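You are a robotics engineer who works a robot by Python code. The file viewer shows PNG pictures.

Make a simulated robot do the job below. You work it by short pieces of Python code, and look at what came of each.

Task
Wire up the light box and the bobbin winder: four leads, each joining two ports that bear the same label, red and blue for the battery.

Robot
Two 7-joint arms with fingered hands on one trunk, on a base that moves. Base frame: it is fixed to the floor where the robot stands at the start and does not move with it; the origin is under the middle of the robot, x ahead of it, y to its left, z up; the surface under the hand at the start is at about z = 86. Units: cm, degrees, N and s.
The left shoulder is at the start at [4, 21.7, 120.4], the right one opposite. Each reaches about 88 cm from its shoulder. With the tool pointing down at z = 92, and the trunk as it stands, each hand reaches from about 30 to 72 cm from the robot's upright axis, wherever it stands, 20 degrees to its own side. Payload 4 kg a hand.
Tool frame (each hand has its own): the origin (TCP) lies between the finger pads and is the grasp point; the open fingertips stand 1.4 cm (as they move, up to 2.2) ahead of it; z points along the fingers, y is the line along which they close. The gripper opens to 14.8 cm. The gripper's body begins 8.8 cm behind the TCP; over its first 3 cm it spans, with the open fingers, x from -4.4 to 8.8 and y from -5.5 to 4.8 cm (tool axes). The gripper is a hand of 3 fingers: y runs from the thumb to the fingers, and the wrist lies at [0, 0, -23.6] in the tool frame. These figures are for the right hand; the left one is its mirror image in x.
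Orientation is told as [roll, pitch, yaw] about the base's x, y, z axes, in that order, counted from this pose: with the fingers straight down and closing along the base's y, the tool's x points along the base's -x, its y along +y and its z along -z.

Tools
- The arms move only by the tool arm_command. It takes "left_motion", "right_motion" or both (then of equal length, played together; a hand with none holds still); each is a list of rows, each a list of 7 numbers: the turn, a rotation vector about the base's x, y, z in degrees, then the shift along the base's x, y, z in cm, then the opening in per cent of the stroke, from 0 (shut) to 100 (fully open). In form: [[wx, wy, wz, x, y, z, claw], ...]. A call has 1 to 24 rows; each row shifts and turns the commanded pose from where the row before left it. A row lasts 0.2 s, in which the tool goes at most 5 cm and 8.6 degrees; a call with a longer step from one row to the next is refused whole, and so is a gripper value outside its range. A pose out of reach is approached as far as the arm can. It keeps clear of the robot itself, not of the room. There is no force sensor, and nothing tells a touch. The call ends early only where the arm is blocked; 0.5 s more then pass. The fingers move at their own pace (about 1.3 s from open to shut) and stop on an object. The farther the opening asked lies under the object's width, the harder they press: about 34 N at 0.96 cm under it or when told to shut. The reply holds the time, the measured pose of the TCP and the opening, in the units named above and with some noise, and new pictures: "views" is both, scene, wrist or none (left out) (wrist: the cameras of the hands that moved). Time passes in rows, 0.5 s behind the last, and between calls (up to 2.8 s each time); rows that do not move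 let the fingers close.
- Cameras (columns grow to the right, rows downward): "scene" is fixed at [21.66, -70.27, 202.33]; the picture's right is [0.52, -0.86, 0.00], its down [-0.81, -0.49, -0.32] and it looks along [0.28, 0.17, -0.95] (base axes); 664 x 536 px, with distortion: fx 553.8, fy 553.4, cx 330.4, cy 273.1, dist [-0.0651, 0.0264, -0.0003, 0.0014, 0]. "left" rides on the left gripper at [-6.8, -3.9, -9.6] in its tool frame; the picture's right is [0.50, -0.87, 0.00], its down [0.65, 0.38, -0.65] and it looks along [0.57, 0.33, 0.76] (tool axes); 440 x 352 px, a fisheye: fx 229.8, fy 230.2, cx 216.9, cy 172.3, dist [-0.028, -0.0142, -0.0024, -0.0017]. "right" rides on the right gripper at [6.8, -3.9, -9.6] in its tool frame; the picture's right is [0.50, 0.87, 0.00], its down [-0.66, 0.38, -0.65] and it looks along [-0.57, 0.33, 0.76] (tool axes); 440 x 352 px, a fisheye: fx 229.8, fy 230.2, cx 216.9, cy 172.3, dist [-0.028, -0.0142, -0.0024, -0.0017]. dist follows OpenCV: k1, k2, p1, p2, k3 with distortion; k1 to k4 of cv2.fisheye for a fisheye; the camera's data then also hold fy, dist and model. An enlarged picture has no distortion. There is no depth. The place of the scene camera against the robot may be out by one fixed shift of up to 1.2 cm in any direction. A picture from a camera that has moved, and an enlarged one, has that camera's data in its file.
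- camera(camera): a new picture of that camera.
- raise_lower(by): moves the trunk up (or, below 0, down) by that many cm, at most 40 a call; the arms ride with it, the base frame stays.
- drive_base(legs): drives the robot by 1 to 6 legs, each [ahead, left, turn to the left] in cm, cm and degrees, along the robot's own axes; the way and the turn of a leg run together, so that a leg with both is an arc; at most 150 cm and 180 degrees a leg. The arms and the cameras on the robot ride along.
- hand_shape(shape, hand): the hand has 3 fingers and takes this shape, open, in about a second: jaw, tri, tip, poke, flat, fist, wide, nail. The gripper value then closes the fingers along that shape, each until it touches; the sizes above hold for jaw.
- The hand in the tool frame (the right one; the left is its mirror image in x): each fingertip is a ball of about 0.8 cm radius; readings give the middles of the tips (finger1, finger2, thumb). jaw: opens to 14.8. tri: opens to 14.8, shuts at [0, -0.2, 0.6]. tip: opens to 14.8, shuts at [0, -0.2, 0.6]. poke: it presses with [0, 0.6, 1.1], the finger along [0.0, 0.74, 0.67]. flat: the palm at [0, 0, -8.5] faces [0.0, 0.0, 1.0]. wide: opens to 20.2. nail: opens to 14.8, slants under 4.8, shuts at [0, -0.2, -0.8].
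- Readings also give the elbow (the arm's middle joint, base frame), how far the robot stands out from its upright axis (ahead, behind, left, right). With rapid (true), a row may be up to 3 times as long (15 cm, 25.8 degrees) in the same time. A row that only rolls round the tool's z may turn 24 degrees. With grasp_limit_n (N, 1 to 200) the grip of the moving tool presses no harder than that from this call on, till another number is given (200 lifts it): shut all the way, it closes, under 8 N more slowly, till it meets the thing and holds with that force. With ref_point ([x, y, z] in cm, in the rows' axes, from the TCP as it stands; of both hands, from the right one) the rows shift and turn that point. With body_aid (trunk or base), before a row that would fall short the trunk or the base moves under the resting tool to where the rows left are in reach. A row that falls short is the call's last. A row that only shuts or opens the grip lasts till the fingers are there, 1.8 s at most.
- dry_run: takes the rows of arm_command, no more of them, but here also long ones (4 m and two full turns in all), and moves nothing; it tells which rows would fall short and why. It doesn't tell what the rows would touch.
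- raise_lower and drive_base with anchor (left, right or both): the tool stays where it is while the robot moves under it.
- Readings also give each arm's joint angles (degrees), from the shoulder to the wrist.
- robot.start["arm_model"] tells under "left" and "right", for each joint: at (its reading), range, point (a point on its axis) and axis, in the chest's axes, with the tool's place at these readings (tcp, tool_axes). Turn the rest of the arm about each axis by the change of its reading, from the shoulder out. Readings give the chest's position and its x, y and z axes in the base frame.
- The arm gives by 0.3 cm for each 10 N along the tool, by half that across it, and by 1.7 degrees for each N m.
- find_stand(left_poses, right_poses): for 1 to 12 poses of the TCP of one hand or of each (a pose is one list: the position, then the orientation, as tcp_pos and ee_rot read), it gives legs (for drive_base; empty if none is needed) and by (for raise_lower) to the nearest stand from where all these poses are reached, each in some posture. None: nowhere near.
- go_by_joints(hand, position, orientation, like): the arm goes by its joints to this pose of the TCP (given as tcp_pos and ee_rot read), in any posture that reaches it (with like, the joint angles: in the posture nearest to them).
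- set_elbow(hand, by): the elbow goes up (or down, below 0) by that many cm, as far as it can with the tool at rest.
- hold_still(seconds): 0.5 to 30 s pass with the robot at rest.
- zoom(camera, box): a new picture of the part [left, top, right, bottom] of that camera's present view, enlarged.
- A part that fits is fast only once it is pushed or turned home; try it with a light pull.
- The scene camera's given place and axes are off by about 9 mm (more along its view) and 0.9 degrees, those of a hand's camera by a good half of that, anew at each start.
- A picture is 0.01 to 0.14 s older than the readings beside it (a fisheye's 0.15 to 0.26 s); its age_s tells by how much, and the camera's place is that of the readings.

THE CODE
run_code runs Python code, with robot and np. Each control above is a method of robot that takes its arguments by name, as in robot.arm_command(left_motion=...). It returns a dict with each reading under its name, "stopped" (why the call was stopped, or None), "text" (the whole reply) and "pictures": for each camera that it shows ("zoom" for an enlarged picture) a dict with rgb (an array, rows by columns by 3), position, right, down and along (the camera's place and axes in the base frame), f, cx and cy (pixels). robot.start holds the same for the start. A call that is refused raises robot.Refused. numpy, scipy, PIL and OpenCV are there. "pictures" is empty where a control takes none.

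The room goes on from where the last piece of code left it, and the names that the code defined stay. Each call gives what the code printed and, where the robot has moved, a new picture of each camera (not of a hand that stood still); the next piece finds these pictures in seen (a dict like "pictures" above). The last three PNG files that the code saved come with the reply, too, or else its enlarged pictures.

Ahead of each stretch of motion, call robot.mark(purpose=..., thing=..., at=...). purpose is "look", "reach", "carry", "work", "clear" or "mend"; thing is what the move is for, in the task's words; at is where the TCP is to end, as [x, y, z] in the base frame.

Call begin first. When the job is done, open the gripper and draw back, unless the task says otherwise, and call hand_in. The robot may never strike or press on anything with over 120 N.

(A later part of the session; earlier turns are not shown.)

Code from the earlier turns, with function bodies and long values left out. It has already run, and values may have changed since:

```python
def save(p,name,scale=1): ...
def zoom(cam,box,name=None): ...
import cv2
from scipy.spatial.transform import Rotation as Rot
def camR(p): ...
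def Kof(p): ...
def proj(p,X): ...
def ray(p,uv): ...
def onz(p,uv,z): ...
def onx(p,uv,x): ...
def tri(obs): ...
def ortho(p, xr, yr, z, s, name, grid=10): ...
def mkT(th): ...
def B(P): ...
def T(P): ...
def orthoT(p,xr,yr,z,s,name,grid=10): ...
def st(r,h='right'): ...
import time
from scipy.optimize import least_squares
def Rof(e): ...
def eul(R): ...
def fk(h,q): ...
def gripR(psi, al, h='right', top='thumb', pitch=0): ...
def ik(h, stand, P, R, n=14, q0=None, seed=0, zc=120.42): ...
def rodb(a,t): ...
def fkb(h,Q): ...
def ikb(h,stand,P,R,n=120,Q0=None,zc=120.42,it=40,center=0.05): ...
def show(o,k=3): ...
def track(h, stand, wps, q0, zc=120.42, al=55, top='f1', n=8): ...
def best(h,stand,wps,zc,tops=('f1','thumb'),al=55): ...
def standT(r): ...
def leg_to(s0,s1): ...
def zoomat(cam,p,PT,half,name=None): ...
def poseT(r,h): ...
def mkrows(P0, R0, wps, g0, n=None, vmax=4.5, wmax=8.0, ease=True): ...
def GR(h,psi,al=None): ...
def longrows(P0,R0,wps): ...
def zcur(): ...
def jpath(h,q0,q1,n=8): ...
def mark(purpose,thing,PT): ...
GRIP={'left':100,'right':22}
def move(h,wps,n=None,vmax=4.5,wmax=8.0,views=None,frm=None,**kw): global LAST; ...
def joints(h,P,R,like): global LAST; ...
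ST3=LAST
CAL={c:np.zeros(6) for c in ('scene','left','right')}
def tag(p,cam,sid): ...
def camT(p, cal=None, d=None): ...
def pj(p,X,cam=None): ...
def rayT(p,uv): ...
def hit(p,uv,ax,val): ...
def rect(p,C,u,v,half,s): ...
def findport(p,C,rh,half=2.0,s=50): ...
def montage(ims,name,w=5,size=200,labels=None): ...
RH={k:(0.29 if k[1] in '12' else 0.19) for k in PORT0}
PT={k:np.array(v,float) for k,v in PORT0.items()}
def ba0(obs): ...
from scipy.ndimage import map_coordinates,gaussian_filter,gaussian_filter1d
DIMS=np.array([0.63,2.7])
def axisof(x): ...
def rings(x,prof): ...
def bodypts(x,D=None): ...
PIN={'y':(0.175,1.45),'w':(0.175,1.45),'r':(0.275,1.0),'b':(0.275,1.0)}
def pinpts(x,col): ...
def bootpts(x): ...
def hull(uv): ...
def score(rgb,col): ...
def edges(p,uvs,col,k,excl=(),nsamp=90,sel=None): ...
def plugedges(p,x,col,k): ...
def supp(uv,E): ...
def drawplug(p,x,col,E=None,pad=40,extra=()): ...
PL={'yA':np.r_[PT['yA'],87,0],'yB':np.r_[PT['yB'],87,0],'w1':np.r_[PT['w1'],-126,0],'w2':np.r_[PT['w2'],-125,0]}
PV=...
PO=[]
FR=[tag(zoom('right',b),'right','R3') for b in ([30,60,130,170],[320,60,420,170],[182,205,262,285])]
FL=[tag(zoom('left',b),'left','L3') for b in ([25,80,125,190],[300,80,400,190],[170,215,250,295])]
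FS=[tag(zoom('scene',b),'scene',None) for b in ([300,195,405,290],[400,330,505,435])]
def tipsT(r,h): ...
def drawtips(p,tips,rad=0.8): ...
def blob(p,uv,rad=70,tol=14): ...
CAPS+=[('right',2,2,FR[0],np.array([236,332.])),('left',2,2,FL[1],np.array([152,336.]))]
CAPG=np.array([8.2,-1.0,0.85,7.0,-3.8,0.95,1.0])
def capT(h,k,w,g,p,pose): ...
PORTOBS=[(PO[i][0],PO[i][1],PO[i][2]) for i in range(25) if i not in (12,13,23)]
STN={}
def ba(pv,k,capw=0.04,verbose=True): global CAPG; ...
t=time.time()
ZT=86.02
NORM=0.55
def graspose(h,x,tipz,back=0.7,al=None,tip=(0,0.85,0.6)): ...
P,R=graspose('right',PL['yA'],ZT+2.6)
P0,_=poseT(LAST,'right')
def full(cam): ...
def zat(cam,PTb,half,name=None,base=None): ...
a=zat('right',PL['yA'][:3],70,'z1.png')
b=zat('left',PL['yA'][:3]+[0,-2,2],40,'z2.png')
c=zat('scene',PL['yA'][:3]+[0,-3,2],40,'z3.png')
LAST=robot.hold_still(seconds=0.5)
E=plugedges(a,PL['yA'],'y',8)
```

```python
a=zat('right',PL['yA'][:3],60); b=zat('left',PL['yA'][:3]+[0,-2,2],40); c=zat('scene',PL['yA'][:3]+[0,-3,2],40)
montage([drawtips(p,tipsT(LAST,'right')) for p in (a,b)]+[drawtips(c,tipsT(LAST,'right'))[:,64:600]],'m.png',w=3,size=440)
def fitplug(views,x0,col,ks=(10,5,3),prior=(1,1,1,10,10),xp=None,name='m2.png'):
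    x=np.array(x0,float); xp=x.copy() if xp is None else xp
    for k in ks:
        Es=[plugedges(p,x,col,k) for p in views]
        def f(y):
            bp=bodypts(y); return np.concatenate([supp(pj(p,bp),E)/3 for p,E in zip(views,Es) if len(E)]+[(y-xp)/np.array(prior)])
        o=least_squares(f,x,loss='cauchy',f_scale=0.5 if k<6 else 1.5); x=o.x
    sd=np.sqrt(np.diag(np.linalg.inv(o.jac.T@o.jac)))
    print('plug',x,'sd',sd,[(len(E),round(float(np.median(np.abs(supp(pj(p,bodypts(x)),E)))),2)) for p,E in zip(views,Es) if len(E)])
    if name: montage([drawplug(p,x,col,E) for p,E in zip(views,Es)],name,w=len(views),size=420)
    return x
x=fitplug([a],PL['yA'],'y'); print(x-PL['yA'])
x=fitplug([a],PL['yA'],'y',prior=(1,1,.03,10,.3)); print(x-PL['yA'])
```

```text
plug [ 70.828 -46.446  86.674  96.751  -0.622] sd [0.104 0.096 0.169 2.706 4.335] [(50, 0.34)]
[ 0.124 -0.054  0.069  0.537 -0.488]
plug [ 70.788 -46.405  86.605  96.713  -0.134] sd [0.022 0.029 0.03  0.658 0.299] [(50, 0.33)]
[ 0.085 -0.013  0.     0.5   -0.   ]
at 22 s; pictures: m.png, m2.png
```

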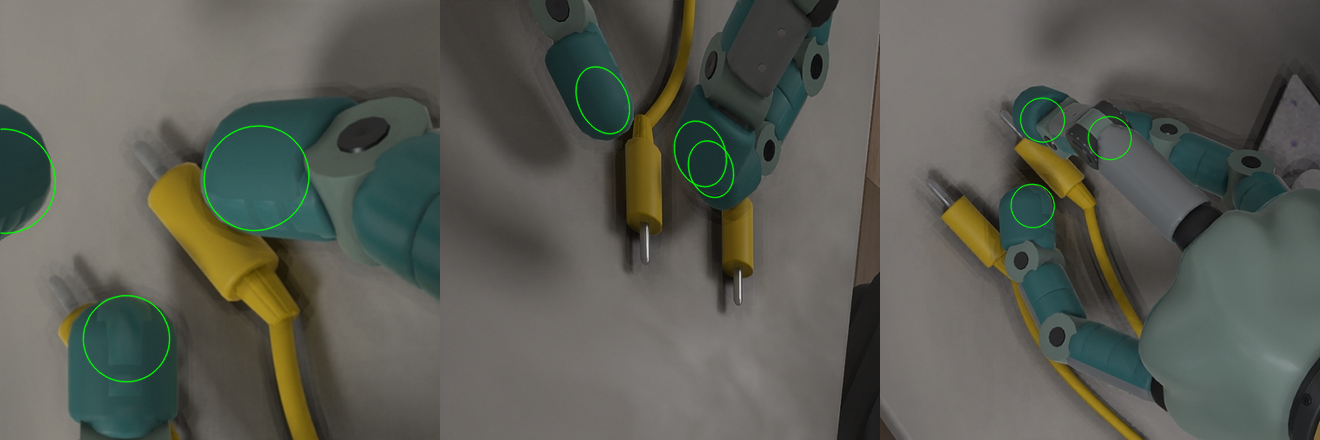

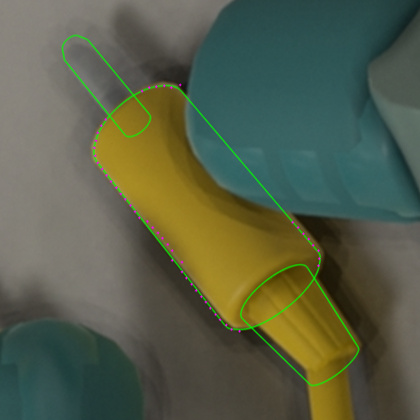

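```python
def nudge(h,d,w=(0,0,0),n=2,grip=None,hold=0,views=None,quiet=False,**kw):
    global LAST
    if grip is not None: GRIP[h]=grip
    rows=[[float(v) for v in np.r_[B(np.array(w,float)/n),B(np.array(d,float)/n),GRIP[h]]] for i in range(n)]+[[0,0,0,0,0,0,GRIP[h]]]*hold
    a={h+'_motion':rows}; a.update(kw)
    if views: a['views']=views
    P0,Rc=poseT(LAST,h); LAST=robot.arm_command(**a); P1,R1_=poseT(LAST,h)
    if not quiet: st(LAST,h)
    print('   asked',np.array(d,float),'went',P1-P0,'turn',Rot.from_matrix(R1_@Rc.T).as_rotvec(degrees=True))
    return LAST
PL['yA'][:2]=x[:2]
P,R=graspose('right',np.r_[x[:3],96.4,0],ZT+0.87+0.24,tip=(0.04,0.83,0.65)); P0,_=poseT(LAST,'right')
nudge('right',P-P0,n=3); print(tipsT(LAST,'right'))
a=zat('right',PL['yA'][:3],60); b=zat('left',PL['yA'][:3]+[0,-1,1],37); c=zat('scene',PL['yA'][:3]+[0,-3,2],40)
montage([drawtips(p,tipsT(LAST,'right')) for p in (a,b)]+[drawtips(c,tipsT(LAST,'right'))[:,64:600]],'m.png',w=3,size=440)
```

```text
t 23.6 stopped None right tcp [45.97, -71.55, 88.27] T [ 70.77  -47.162  88.27 ] rot [-55.0, -0.3, 162.6] w 2.95
   tips [[2.0, 1.08, 0.63], [-1.93, 0.95, 0.63], [-0.03, -2.29, 0.67]] q [70.5, 10.2, -94.7, 83.6, -73.3, 50.6, -77.5] elbow [ 55.065 -87.623 107.64 ]
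   asked [-0.017  0.009 -1.237] went [-0.08   0.009 -1.15 ] turn [0. 0. 0.]
[[ 72.763 -47.049  87.014]
 [ 68.849 -47.399  87.141]
 [ 70.547 -45.313  89.762]]
at 24 s; pictures: scene, right, m.png
```

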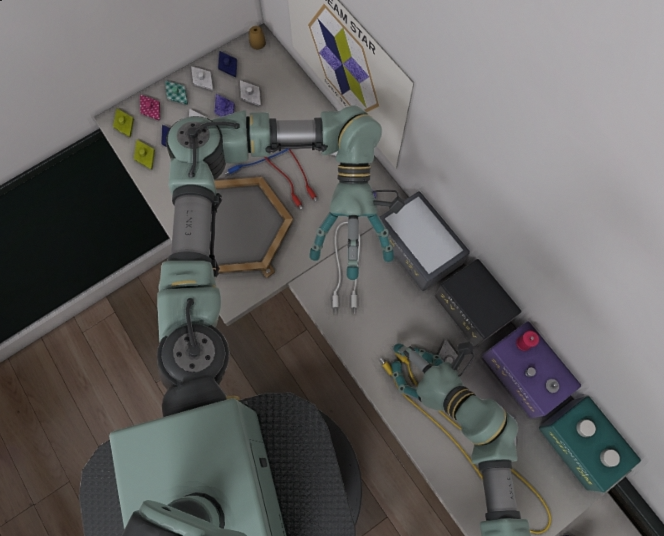

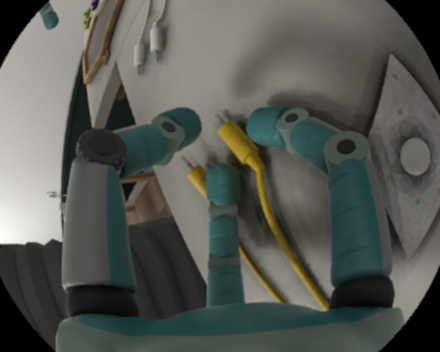

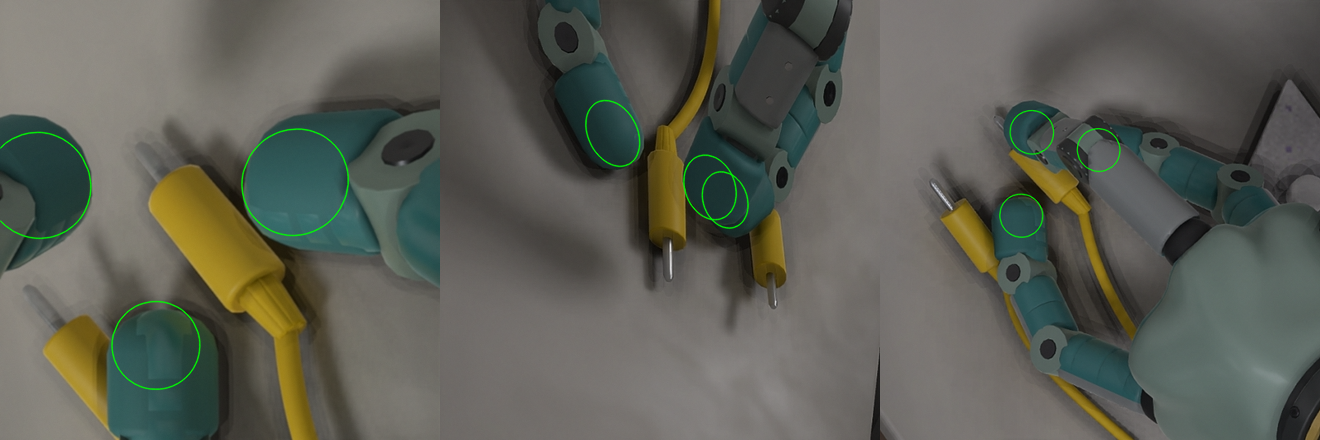

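```python
mark('reach','yellow lead',poseT(LAST,'right')[0]-[0,0,0.4])
GRIP['right']=0
LAST=robot.arm_command(right_motion=[[0,0,0,*B([0.03,0,-0.1]),14],[0,0,0,*B([0,0,-0.15]),11],[0,0,0,*B([0,0,-0.13]),8],[0,0,0,0,0,0,0]],grasp_limit_n=12); st(LAST); print(tipsT(LAST,'right'))
def look3(h,X,o='left',halves=(60,37,40)):
    v=[zat(h,X,halves[0]),zat(o,X,halves[1]),zat('scene',X,halves[2])]; t=tipsT(LAST,h)
    montage([drawtips(v[0],t),drawtips(v[1],t),drawtips(v[2],t)[:,64:600]],'m.png',w=3,size=440); return v
v=look3('right',PL['yA'][:3])
```

```text
t 26.5 stopped None right tcp [45.91, -71.44, 88.02] T [ 70.671 -47.085  88.02 ] rot [-55.0, -0.2, 162.5] w 0.07
   tips [[1.04, 0.47, 0.51], [-1.05, 0.52, 0.48], [0.04, -0.06, 0.41]] q [70.2, 10.1, -94.7, 83.4, -73.3, 50.5, -77.7] elbow [ 55.387 -87.81  107.59 ]
[[ 71.687 -46.827  87.339]
 [ 69.615 -47.102  87.322]
 [ 70.671 -46.713  87.834]]
at 27 s; pictures: scene, right, m.png
```

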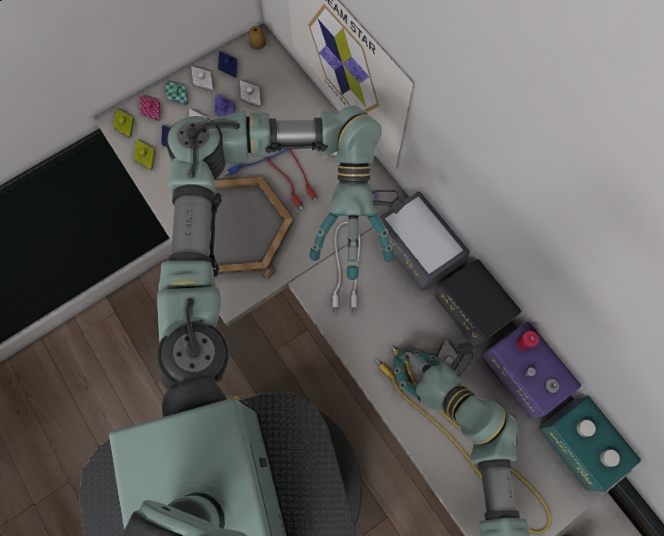

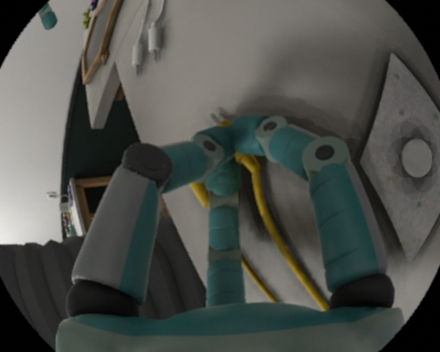

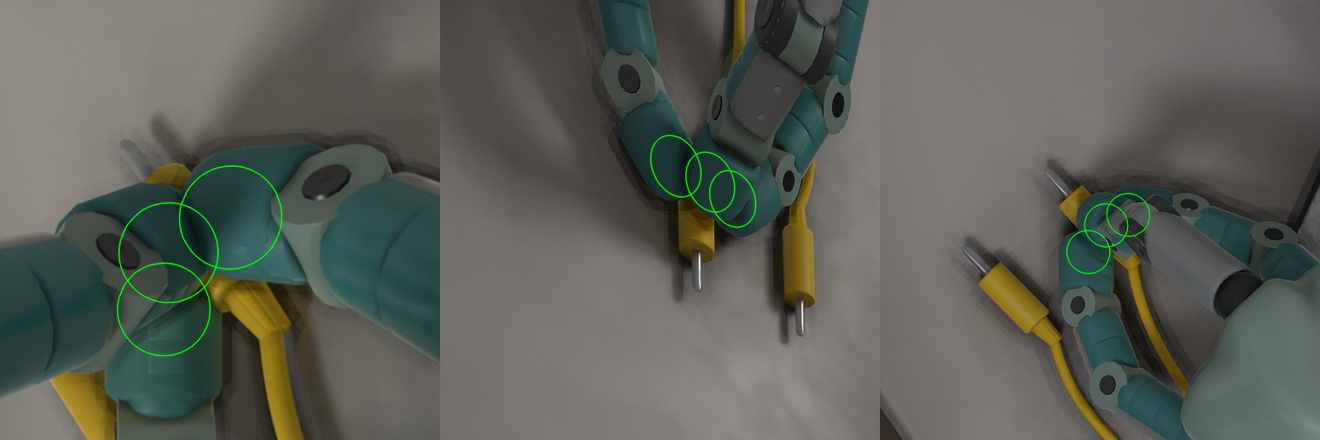

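```python
mark('mend','yellow lead',poseT(LAST,'right')[0]-[0,0,0.4])
LAST=robot.arm_command(right_motion=[[0,0,0,0,0,0,17],[0,0,0,*B([0,0,-0.2]),17],[0,0,0,0,0,0,17]]); GRIP['right']=17; st(LAST); print(tipsT(LAST,'right'))
v=look3('right',PL['yA'][:3])
x=fitplug(v,PL['yA'],'y')
```

```text
t 28.4 stopped None right tcp [46.02, -71.59, 87.92] T [ 70.832 -47.178  87.92 ] rot [-55.0, -0.2, 162.5] w 2.53
   tips [[1.8, 0.91, 0.59], [-1.82, 0.87, 0.61], [0.03, -2.07, 0.58]] q [70.0, 10.0, -94.7, 83.1, -73.3, 50.5, -78.0] elbow [ 55.297 -87.555 107.9  ]
[[ 72.622 -47.026  86.83 ]
 [ 69.019 -47.371  86.864]
 [ 70.69  -45.522  89.283]]
plug [ 70.607 -46.285  86.622  95.834  -2.098] sd [0.018 0.026 0.029 0.858 1.475] [(66, 0.57), (52, 2.32), (43, 1.12)]
at 28 s; pictures: scene, right, m.png, m2.png
```

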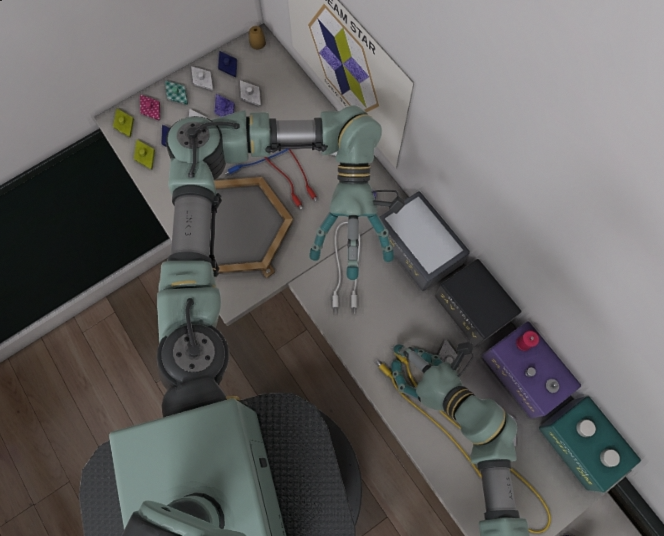

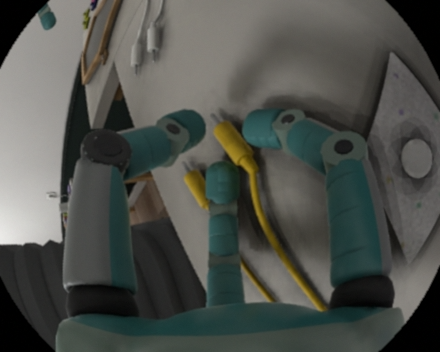

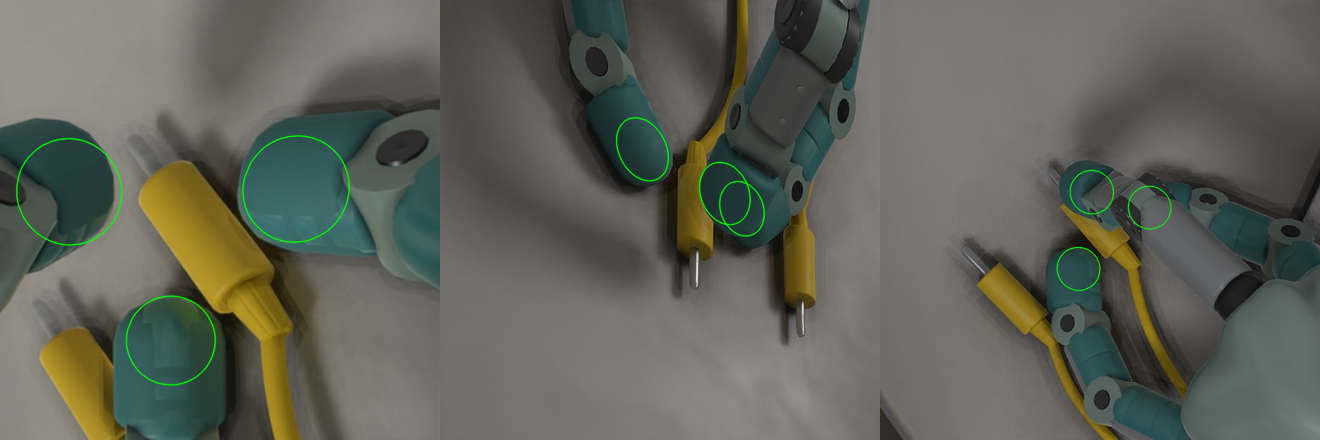

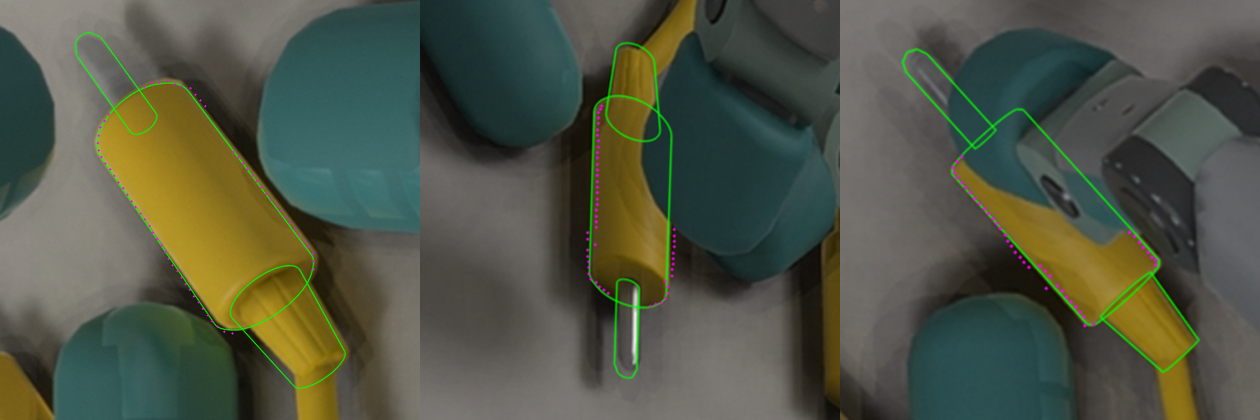

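```python
mark('reach','yellow lead',poseT(LAST,'right')[0]-[0,0,0.2])
GRIP['right']=0
LAST=robot.arm_command(right_motion=[[0,0,0,*B([-0.05,0,-0.08]),12],[0,0,0,*B([0,0,-0.12]),8],[0,0,0,0,0,0,0]],grasp_limit_n=12); st(LAST); print(tipsT(LAST,'right'))
v=look3('right',PL['yA'][:3])
```

```text
t 29.7 stopped None right tcp [46.07, -71.56, 87.68] T [ 70.866 -47.131  87.68 ] rot [-55.0, -0.3, 162.5] w 1.91
   tips [[1.09, 0.21, 0.39], [-1.09, 0.2, 0.19], [0.04, -0.85, 0.07]] q [69.7, 10.0, -94.8, 83.0, -73.3, 50.4, -78.2] elbow [ 55.355 -87.562 107.53 ]
[[ 71.926 -46.817  87.279]
 [ 69.776 -47.206  87.413]
 [ 70.851 -46.584  88.336]]
at 30 s; pictures: scene, right, m.png
```

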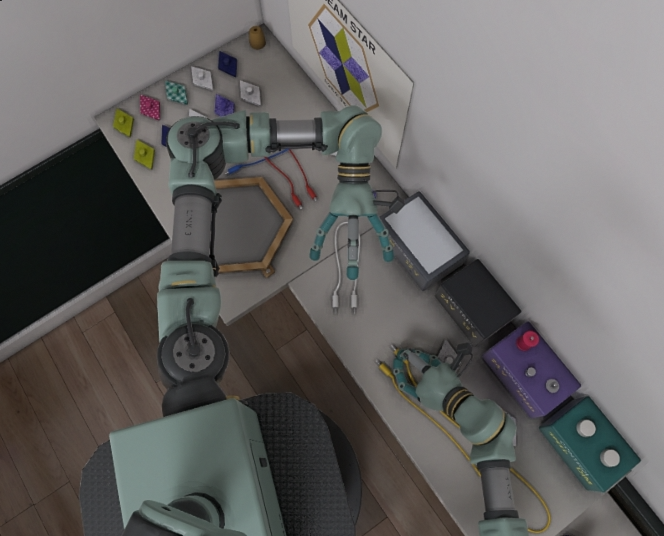

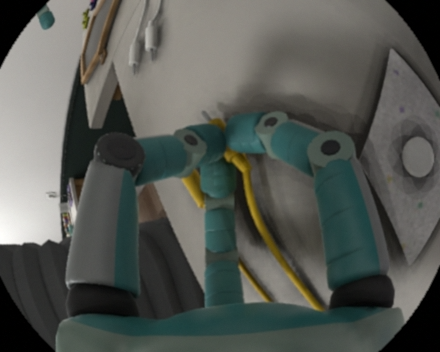

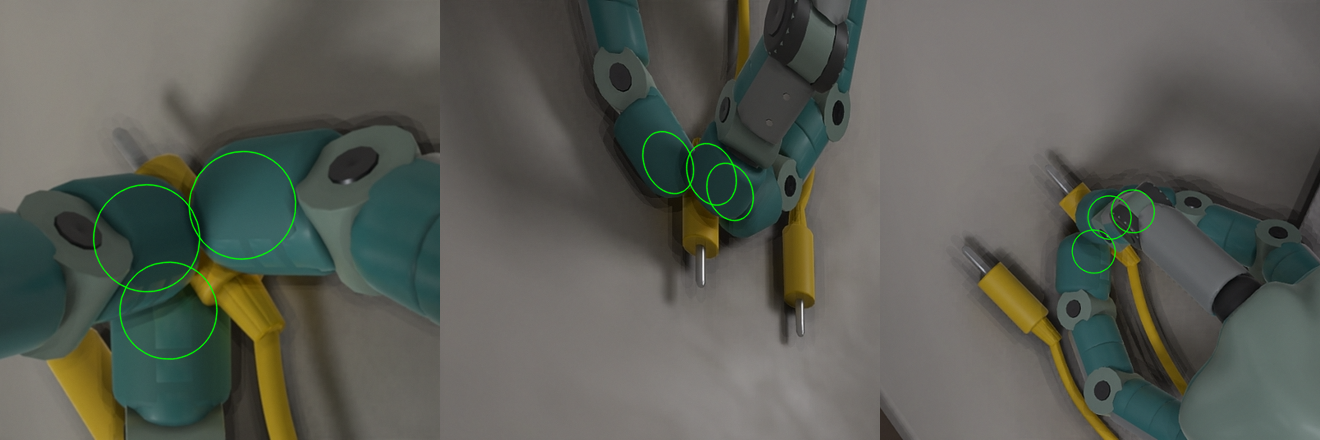

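```python
LAST=robot.hold_still(seconds=0.5); st(LAST); print(tipsT(LAST,'right'))
v=look3('right',PL['yA'][:3],halves=(45,37,40))
x=fitplug(v,np.r_[70.8,-46.3,87.0,96,0],'y',ks=(14,8,4,3))
```

```text
t 30.2 stopped None right tcp [46.06, -71.55, 87.67] T [ 70.853 -47.126  87.67 ] rot [-55.0, -0.3, 162.5] w 1.86
   tips [[1.09, 0.21, 0.39], [-1.07, 0.15, 0.28], [0.04, -0.85, 0.07]] q [69.7, 10.0, -94.8, 83.0, -73.4, 50.4, -78.2] elbow [ 55.355 -87.562 107.53 ]
[[ 71.913 -46.812  87.269]
 [ 69.772 -47.097  87.392]
 [ 70.838 -46.579  88.326]]
plug [ 70.597 -46.177  86.825  96.504  -0.137] sd [0.022 0.025 0.047 1.093 2.487] [(10, 0.38), (16, 0.7), (24, 0.68)]
at 30 s; pictures: scene, m.png, m2.png
```

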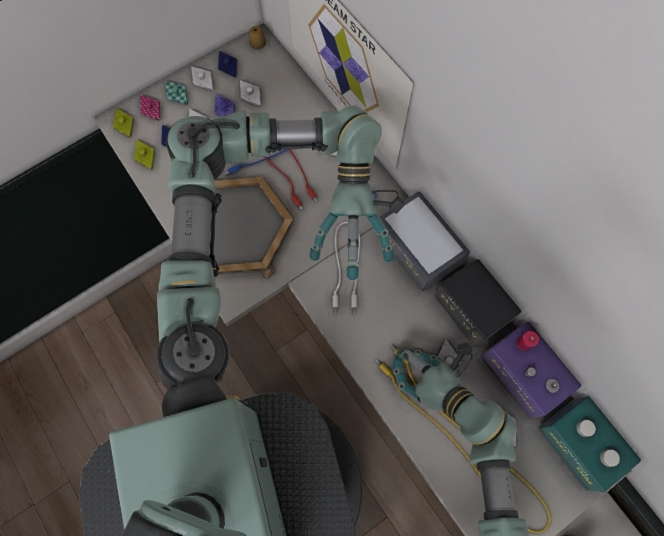

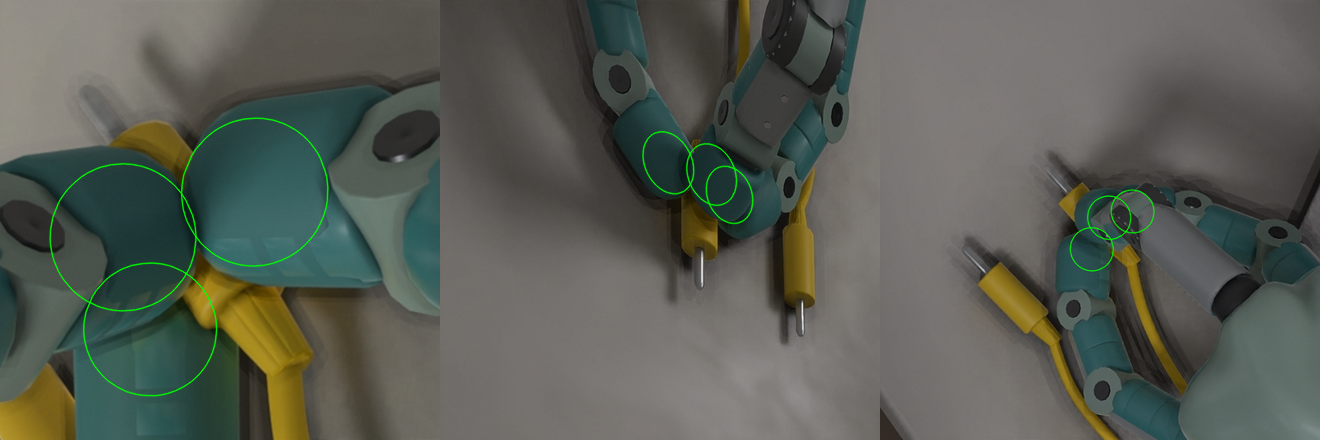

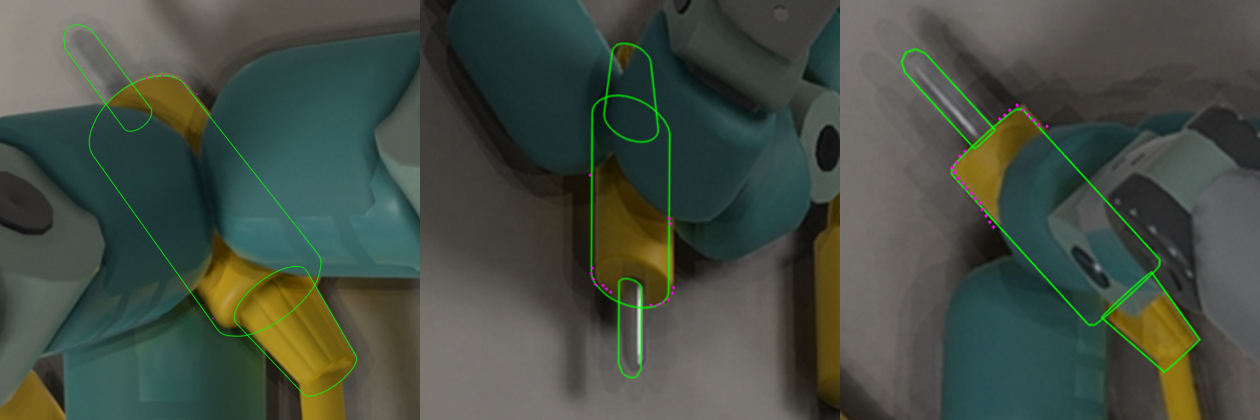

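```python
def tohand(x,h):
    P,R=poseT(LAST,h); return R.T@(x[:3]-P),R.T@axisof(x)
def fromhand(hd,h,pose=None):
    P,R=poseT(LAST,h) if pose is None else pose; d=R@hd[1]; return np.r_[P+R@hd[0],np.degrees(np.arctan2(d[1],d[0])),np.degrees(np.arcsin(d[2]))]
HD=tohand(x,'right'); print(HD)
mark('carry','yellow lead',(80,PT['CDIM'][1],90))
P0,Rc=poseT(LAST,'right')
move('right',[(P0+[0,0,1.2],Rc,0),(P0+[0,-1.5,5],Rc,0)],n=6); print(tipsT(LAST,'right'))
x=fromhand(HD,'right'); v=look3('right',x[:3],halves=(45,37,40))
x=fitplug(v,x,'y',ks=(14,8,4,3)); HD=tohand(x,'right'); print(HD)
```

```text
(array([-0.149,  0.136,  1.28 ]), array([-0.007, -0.572,  0.821]))
t 31.8 stopped None right tcp [45.35, -72.9, 92.75] T [ 70.742 -48.647  92.75 ] rot [-55.0, -0.2, 162.5] w 1.81
   tips [[1.09, 0.21, 0.39], [-1.07, 0.15, 0.28], [0.04, -0.85, 0.07]] q [75.1, 13.1, -94.2, 88.1, -71.4, 51.5, -74.9] elbow [ 55.425 -89.594 110.95 ]
   err [-0.11  -0.021  0.08 ] [ 0.011 -0.099  0.   ]
[[ 71.804 -48.333  92.35 ]
 [ 69.662 -48.618  92.47 ]
 [ 70.727 -48.101  93.406]]
plug [ 70.715 -47.763  91.889  96.472  -1.116] sd [0.02  0.033 0.038 0.902 1.725] [(5, 0.9), (27, 0.2), (24, 0.31)]
(array([0.069, 0.2  , 1.216]), array([-0.006, -0.557,  0.83 ]))
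at 32 s; pictures: scene, right, m.png, m2.png
```

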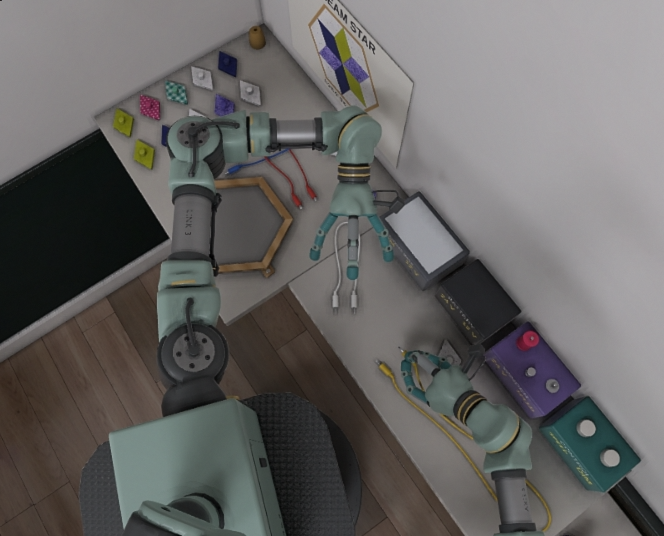

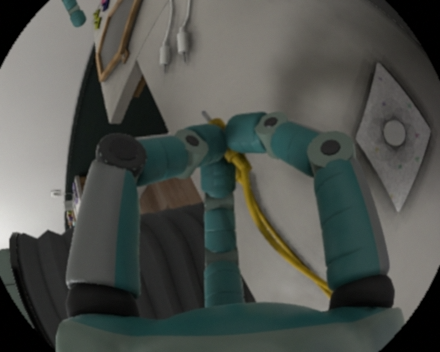

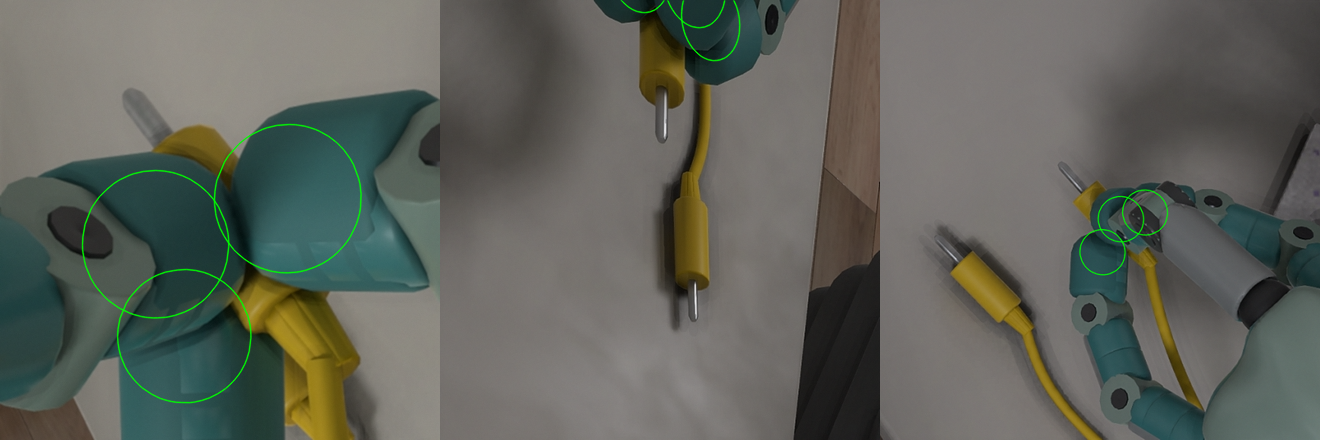

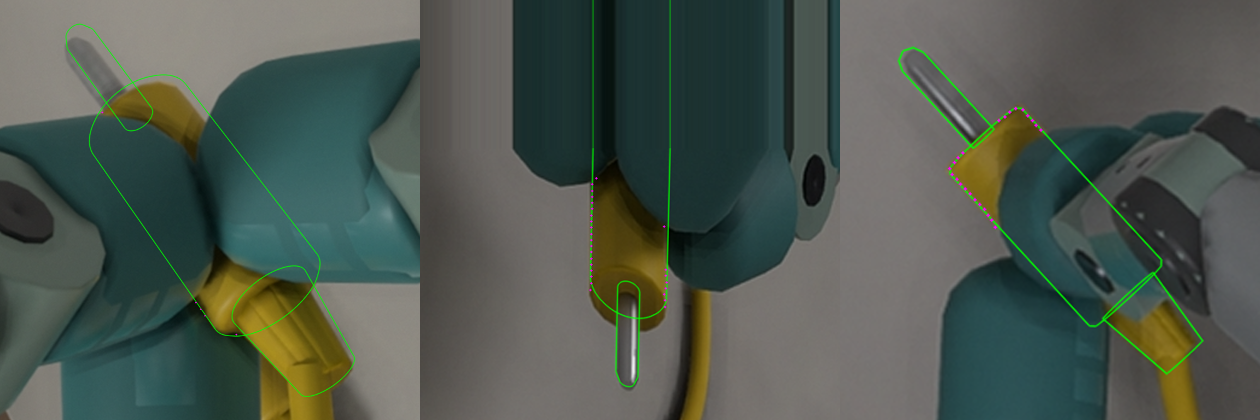

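```python
BOOT=[0.40,0.27,1.0]
def bootpts(x): L=DIMS[1]; return rings(x,[(-L/2,BOOT[0]),(-L/2-BOOT[2],BOOT[1])])
def cordpts(x): L=DIMS[1]; return rings(x,[(-L/2-0.85,0.3),(-L/2-1.6,0.7)])
def teal(c): return (c[...,1]-c[...,0])/(c[...,1]+8)>0.3
def edges2(p,uvs,col,k,excl=(),nsamp=80,mode='col',off=(0,0)):
    H=hull(uvs+off).astype(float); Hc=np.vstack([H,H[:1]]); c=np.r_[0,np.cumsum(np.linalg.norm(np.diff(Hc,axis=0),axis=1))]
    s=np.linspace(0,c[-1],nsamp,endpoint=False); idx=np.searchsorted(c,s,side='right')-1
    P=np.c_[np.interp(s,c,Hc[:,0]),np.interp(s,c,Hc[:,1])]; tg=np.diff(Hc,axis=0)[idx]; N=np.c_[tg[:,1],-tg[:,0]]/np.linalg.norm(tg,axis=1)[:,None]
    N*=np.sign(((P-H.mean(0))*N).sum(1))[:,None]
    if '_g' not in p: p['_g']=gaussian_filter(p['rgb'].astype(np.float32),(0.8,0.8,0))
    img=p['_g']; t=np.arange(-k-4,k+4.01,0.25); out=[]; h,w=img.shape[:2]; ex=[hull(e+off) for e in excl]
    for q,n in zip(P,N):
        if any(cv2.pointPolygonTest(e,(float(q[0]),float(q[1])),True)>-3 for e in ex): continue
        L=q+t[:,None]*n
        if L.min()<1 or L[:,0].max()>w-2 or L[:,1].max()>h-2: continue
        cl=np.stack([map_coordinates(img[...,i],[L[:,1],L[:,0]],order=1) for i in range(3)],-1)
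        G=gaussian_filter1d(cl,3,axis=0,order=1)*4; g=np.linalg.norm(G,axis=1)/np.sqrt(3)
        pk=[j for j in range(16,len(t)-16) if g[j]>=g[j-1] and g[j]>g[j+1] and g[j]>1.2]; good=[]
        for j in pk:
            ci,co=cl[j-12],cl[j+12]
            if mode=='col' and col!='w':
                if not(score(ci,col)>0.28 and score(co,col)<0.5*score(ci,col)): continue
                if teal(co) and np.linalg.norm(co)>25 and not p.get('tealbg'): continue
            else:
                if np.ptp(ci)>0.3*ci.max()+6: continue
                if mode=='col' and teal(co) and not p.get('tealbg'): continue
            good.append(j)
        if not good: continue
        j=max(good,key=lambda j:min(g[j],6)*np.exp(-0.5*(t[j]/(0.8*k))**2)*(1+(0.25*t[j]/k if mode=='pin' else 0))+0.02*g[j])
        dj=0.5*(g[j-1]-g[j+1])/(g[j-1]-2*g[j]+g[j+1]-1e-12)
        out.append(np.r_[q+(t[j]+0.25*dj)*n,n])
    return np.array(out).reshape(-1,4)
def alledges(p,x,col,k,off=(0,0),pin=True):
    b,n,o,c=[pj(p,q) for q in (bodypts(x),pinpts(x,col),bootpts(x),cordpts(x))]
    return [edges2(p,b,col,k,[n,o],90,off=off),edges2(p,n,col,min(k,6),[b],60,'pin',off=off) if pin else np.zeros((0,4)),edges2(p,o,col,k,[b,c],40,off=off)]
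def fit2(views,x0,col,ks=(12,7,4,3),prior=(.5,.5,.5,8,8),free=None,name='m2.png',extra=None,xp=None):
    # free[i]: scatter of view i's place in cm
    n=len(views); free=free or [0.001]+[0.1]*(n-1); z=np.r_[x0,np.zeros(2*n)]; xp=np.array(x0,float) if xp is None else xp
    sc=[p['f']/((np.array(x0[:3])-camT(p)[0])@camT(p)[1][2]) for p in views]
    for it,k in enumerate(ks):
        Es=[alledges(p,z[:5],col,k,z[5+2*i:7+2*i]*sc[i],pin=it>0) for i,p in enumerate(views)]
        def f(y):
            M=(bodypts(y[:5]),pinpts(y[:5],col),bootpts(y[:5])); r=[]
            for i,p in enumerate(views):
                cm=camT(p)
                for m,E,s in zip(M,Es[i],(2.5,2.5,5)):
                    if len(E):
                        e=supp(pj(p,m,cm)+y[5+2*i:7+2*i]*sc[i],E); c=max(1.0,k/3); r.append(np.sign(e)*np.sqrt(np.log1p((e/c)**2))*c/s)
                r.append(y[5+2*i:7+2*i]/free[i])
            if extra: r.append(extra(y[:5]))
            return np.concatenate(r+[(y[:5]-xp)/np.array(prior)])
        o=least_squares(f,z,x_scale=np.r_[.1,.1,.1,3,3,[.1]*(2*n)]); z=o.x
    sd=np.sqrt(np.diag(np.linalg.inv(o.jac.T@o.jac))); x=z[:5]
    print('plug',x,'sd',sd[:5],'offs',z[5:],[[len(e) for e in E] for E in Es])
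    offs=[z[5+2*i:7+2*i]*sc[i] for i in range(n)]
    if name:
        ims=[]
        for p,E,of in zip(views,Es,offs):
            q=dict(p);q['cx']=p['cx']+of[0];q['cy']=p['cy']+of[1]; ims.append(drawplug(q,x,col,np.vstack(E)))
        montage(ims,name,w=n,size=440)
    fit2.offs=offs
    return x
def centred(h,s=0.06):
    t=tipsT(LAST,h); m=(t[0]+t[1])/2; u=(t[0]-t[1]); u/=np.linalg.norm(u)
    def f(x): d=axisof(x); c=x[:3]+d*((m-x[:3])@d); return np.array([(c-m)@u/s])
    return f
x=fit2(v,x,'y',extra=centred('right')); HD=tohand(x,'right'); print(HD)
```

```text
plug [ 70.574 -47.79   91.797  96.455  -0.39 ] sd [0.032 0.041 0.051 0.379 0.739] offs [-0.     0.    -0.101  0.088  0.113 -0.112] [[9, 36, 6], [41, 32, 0], [23, 49, 13]]
(array([-0.073,  0.282,  1.26 ]), array([-0.006, -0.568,  0.823]))
at 32 s; pictures: m2.png
```

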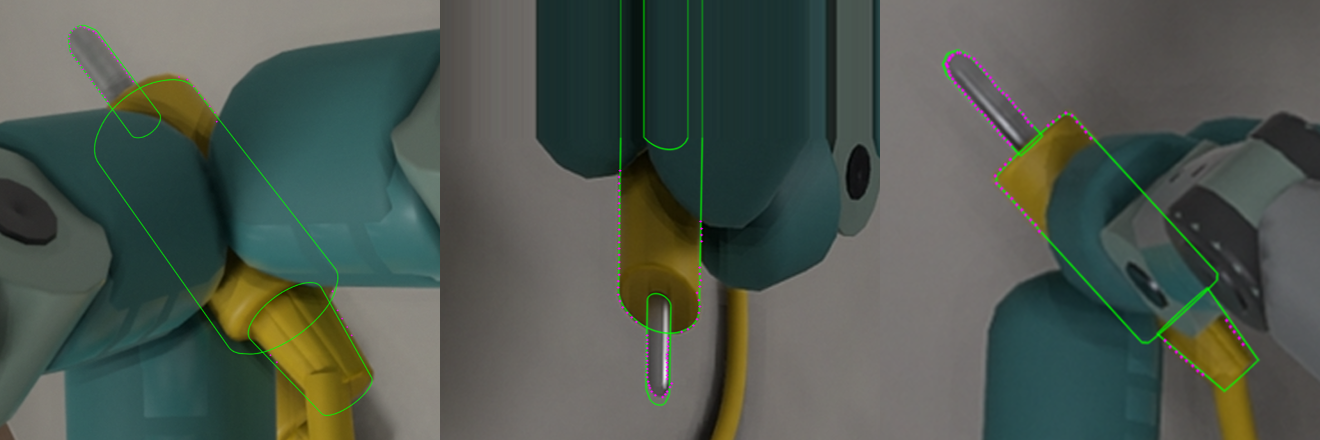

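```python
PIN['y']=PIN['w']=(0.175,1.4)
x=fit2(v,x,'y',extra=centred('right'),ks=(5,3,3),name=None); HD=tohand(x,'right')
NV=np.array([np.cos(np.radians(NORM)),np.sin(np.radians(NORM)),0])
def tipof(x,col): return x[:3]+axisof(x)*(DIMS[1]/2+PIN[col][1])
def portpose(h,hd,port,gap,col):
    R=GR(h,NORM); d=R@hd[1]; ax=np.cross(d,NV); R=Rot.from_rotvec(ax/np.linalg.norm(ax)*np.arcsin(np.linalg.norm(ax))).as_matrix()@R
    tip=hd[0]+hd[1]*(DIMS[1]/2+PIN[col][1]); return np.array(port)-NV*gap-R@tip,R
def dry(h,wps,**kw):
    rows=mkrows(*poseT(LAST,h),wps,GRIP[h],**kw)
    if len(rows)>24: rows=longrows(*poseT(LAST,h),wps)
    t=robot.dry_run(**{h+'_motion':rows})['text'].split('\n')[0]; print(len(rows),t); return t.startswith('every')
P,R=portpose('right',HD,PT['CDIM'],1.2,'y'); print(P)
wps=[((70,-54,100),GR('right',85),0),((70,-66,104),GR('right',55),0),((72,-79,99),GR('right',22),0),(P+[-3,0.5,2],GR('right',4),0),(P,R,0)]
if dry('right',wps,vmax=3.5,wmax=7):
    mark('carry','yellow lead',P); move('right',wps,vmax=3.5,wmax=7)
```

```text
plug [ 70.608 -47.777  91.849  96.719  -0.645] sd [0.031 0.038 0.05  0.357 0.69 ] offs [-0.     0.    -0.097  0.043  0.091 -0.086] [[13, 36, 8], [37, 36, 0], [23, 49, 13]]
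[ 79.946 -84.949  90.036]
17 every row is in reach
t 37.5 stopped None right tcp [39.27, -109.78, 89.92] T [ 79.936 -84.877  89.92 ] rot [-55.8, 0.1, 66.1] w 1.61
   tips [[1.09, 0.21, 0.39], [-1.07, 0.15, 0.28], [0.02, -0.73, 0.0]] q [81.2, 42.7, -111.9, 112.2, 24.1, -58.3, -72.1] elbow [  43.202 -104.155  115.25 ]
   err [-0.01   0.072 -0.116] [-0.104 -0.152 -0.234]
at 38 s; pictures: scene, right
```

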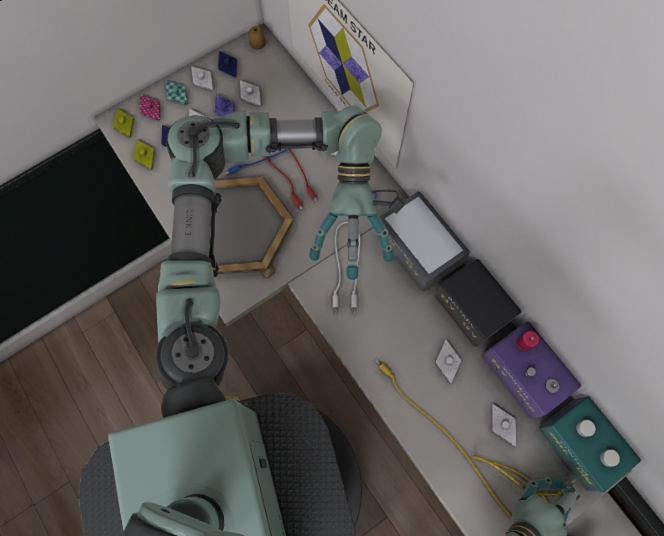

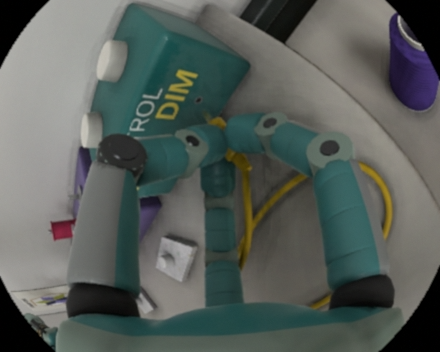

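```python
def align(h,port,col,hd,other=None,ks=(10,6,4,3),useport=None,prior=(.3,.3,.3,4,4)):
    x0=fromhand(hd,h); C=(x0[:3]+tipof(x0,col))/2
    w=zat(h,x0[:3]+axisof(x0)*1.2,62); s=zat('scene',C+NV*0.3,26); vs=[w,s]+([zat(other,C,36)] if other else [])
    for p in vs: p['tealbg']=port[0]=='C'
    x=fit2(vs,x0,col,ks=ks,extra=centred(h),prior=prior,name=None); offs=fit2.offs
    A=np.zeros((3,3));b=np.zeros(3);ims=[];pim=[]
    for i,(p,of) in enumerate(zip(vs,offs)):
        uv,Pp,sc,im=findport(p,PT[port],RH[port],half=0.9,s=70); pim.append(im)
        q=dict(p);q['cx']=p['cx']+of[0];q['cy']=p['cy']+of[1]
        o,d=rayT(q,uv); M=np.eye(3)-np.outer(d,d)
        ok=sc>0.45 if useport is None else useport[i]
        if ok: A+=M/0.03**2;b+=M@o/0.03**2
        print('  view',p['cam'],'port',Pp,'score %.2f'%sc,'used' if ok else 'NOT used')
        im=drawplug(q,x,col,np.vstack(alledges(q,x,col,3)),pad=110); ims.append(im)
    Pp=np.linalg.solve(A+np.eye(3)/0.25**2,b+PT[port]/0.25**2); tip=tipof(x,col); rel=mkT(NORM).T@(Pp-tip)
    print('port',Pp,'tip',tip,'port-tip (ahead,left,up)',rel,'yaw err',x[3]-NORM,'pitch',x[4])
    montage(ims,'m.png',w=len(ims),size=600); montage(pim,'m2.png',w=len(pim),size=200)
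    return x,Pp,rel,vs
x,Pp,rel,vs=align('right','CDIM','y',HD); print(tohand(x,'right'),HD)
```

```text
plug [ 80.844 -84.868  88.891  -1.535   2.63 ] sd [0.067 0.039 0.081 0.387 1.189] offs [ 0.    -0.    -0.024 -0.029] [[2, 19, 1], [6, 39, 0]]
  view right port [ 84.732 -85.202  89.011] score 0.65 used
  view scene port [ 84.732 -84.891  89.141] score 0.55 used
port [ 84.882 -85.057  88.817] tip [ 83.538 -84.941  89.014] port-tip (ahead,left,up) [ 1.343 -0.129 -0.197] yaw err -2.084929637297707 pitch 2.6303505329003465
(array([-0.015,  0.341,  1.33 ]), array([ 0.022, -0.599,  0.8  ])) (array([-0.038,  0.234,  1.237]), array([-0.011, -0.564,  0.826]))
at 38 s; pictures: m.png, m2.png
```

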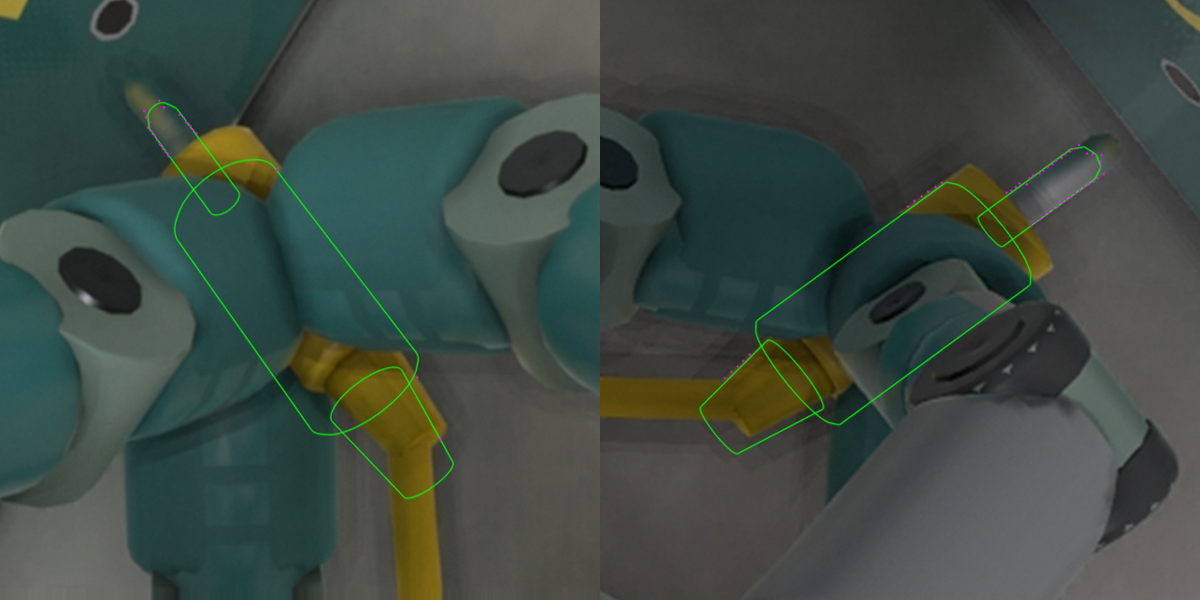

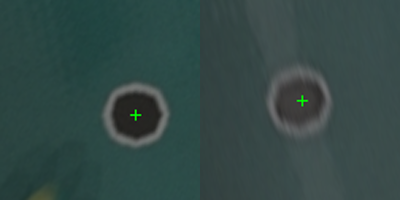

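```python
x0=fromhand(HD,'right'); x0[:3]+=axisof(x0)*0.33; x0[4]=-3
HD2=tohand(x0,'right')
x,Pp,rel,vs=align('right','CDIM','y',HD2,ks=(14,9,6,4,3),prior=(.3,.3,.3,6,8)); print(tohand(x,'right'),HD); print(tipsT(LAST,'right'))
```

```text
plug [ 81.283 -84.9    88.83   -1.398   5.694] sd [0.061 0.038 0.067 0.212 0.541] offs [-0.    -0.    -0.161  0.047] [[15, 29, 9], [22, 45, 13]]
  view right port [ 84.732 -85.202  89.007] score 0.65 used
  view scene port [ 84.732 -84.89   89.14 ] score 0.56 used
port [ 85.007 -85.05   88.765] tip [ 83.966 -84.965  89.098] port-tip (ahead,left,up) [ 1.04  -0.095 -0.333] yaw err -1.9484709637228121 pitch 5.6941885642048105
(array([0.014, 0.144, 1.727]), array([ 0.019, -0.641,  0.767])) (array([-0.038,  0.234,  1.237]), array([-0.011, -0.564,  0.826]))
[[ 80.135 -85.968  89.529]
 [ 80.089 -83.808  89.637]
 [ 80.346 -84.898  90.524]]
at 38 s; pictures: m.png, m2.png
```

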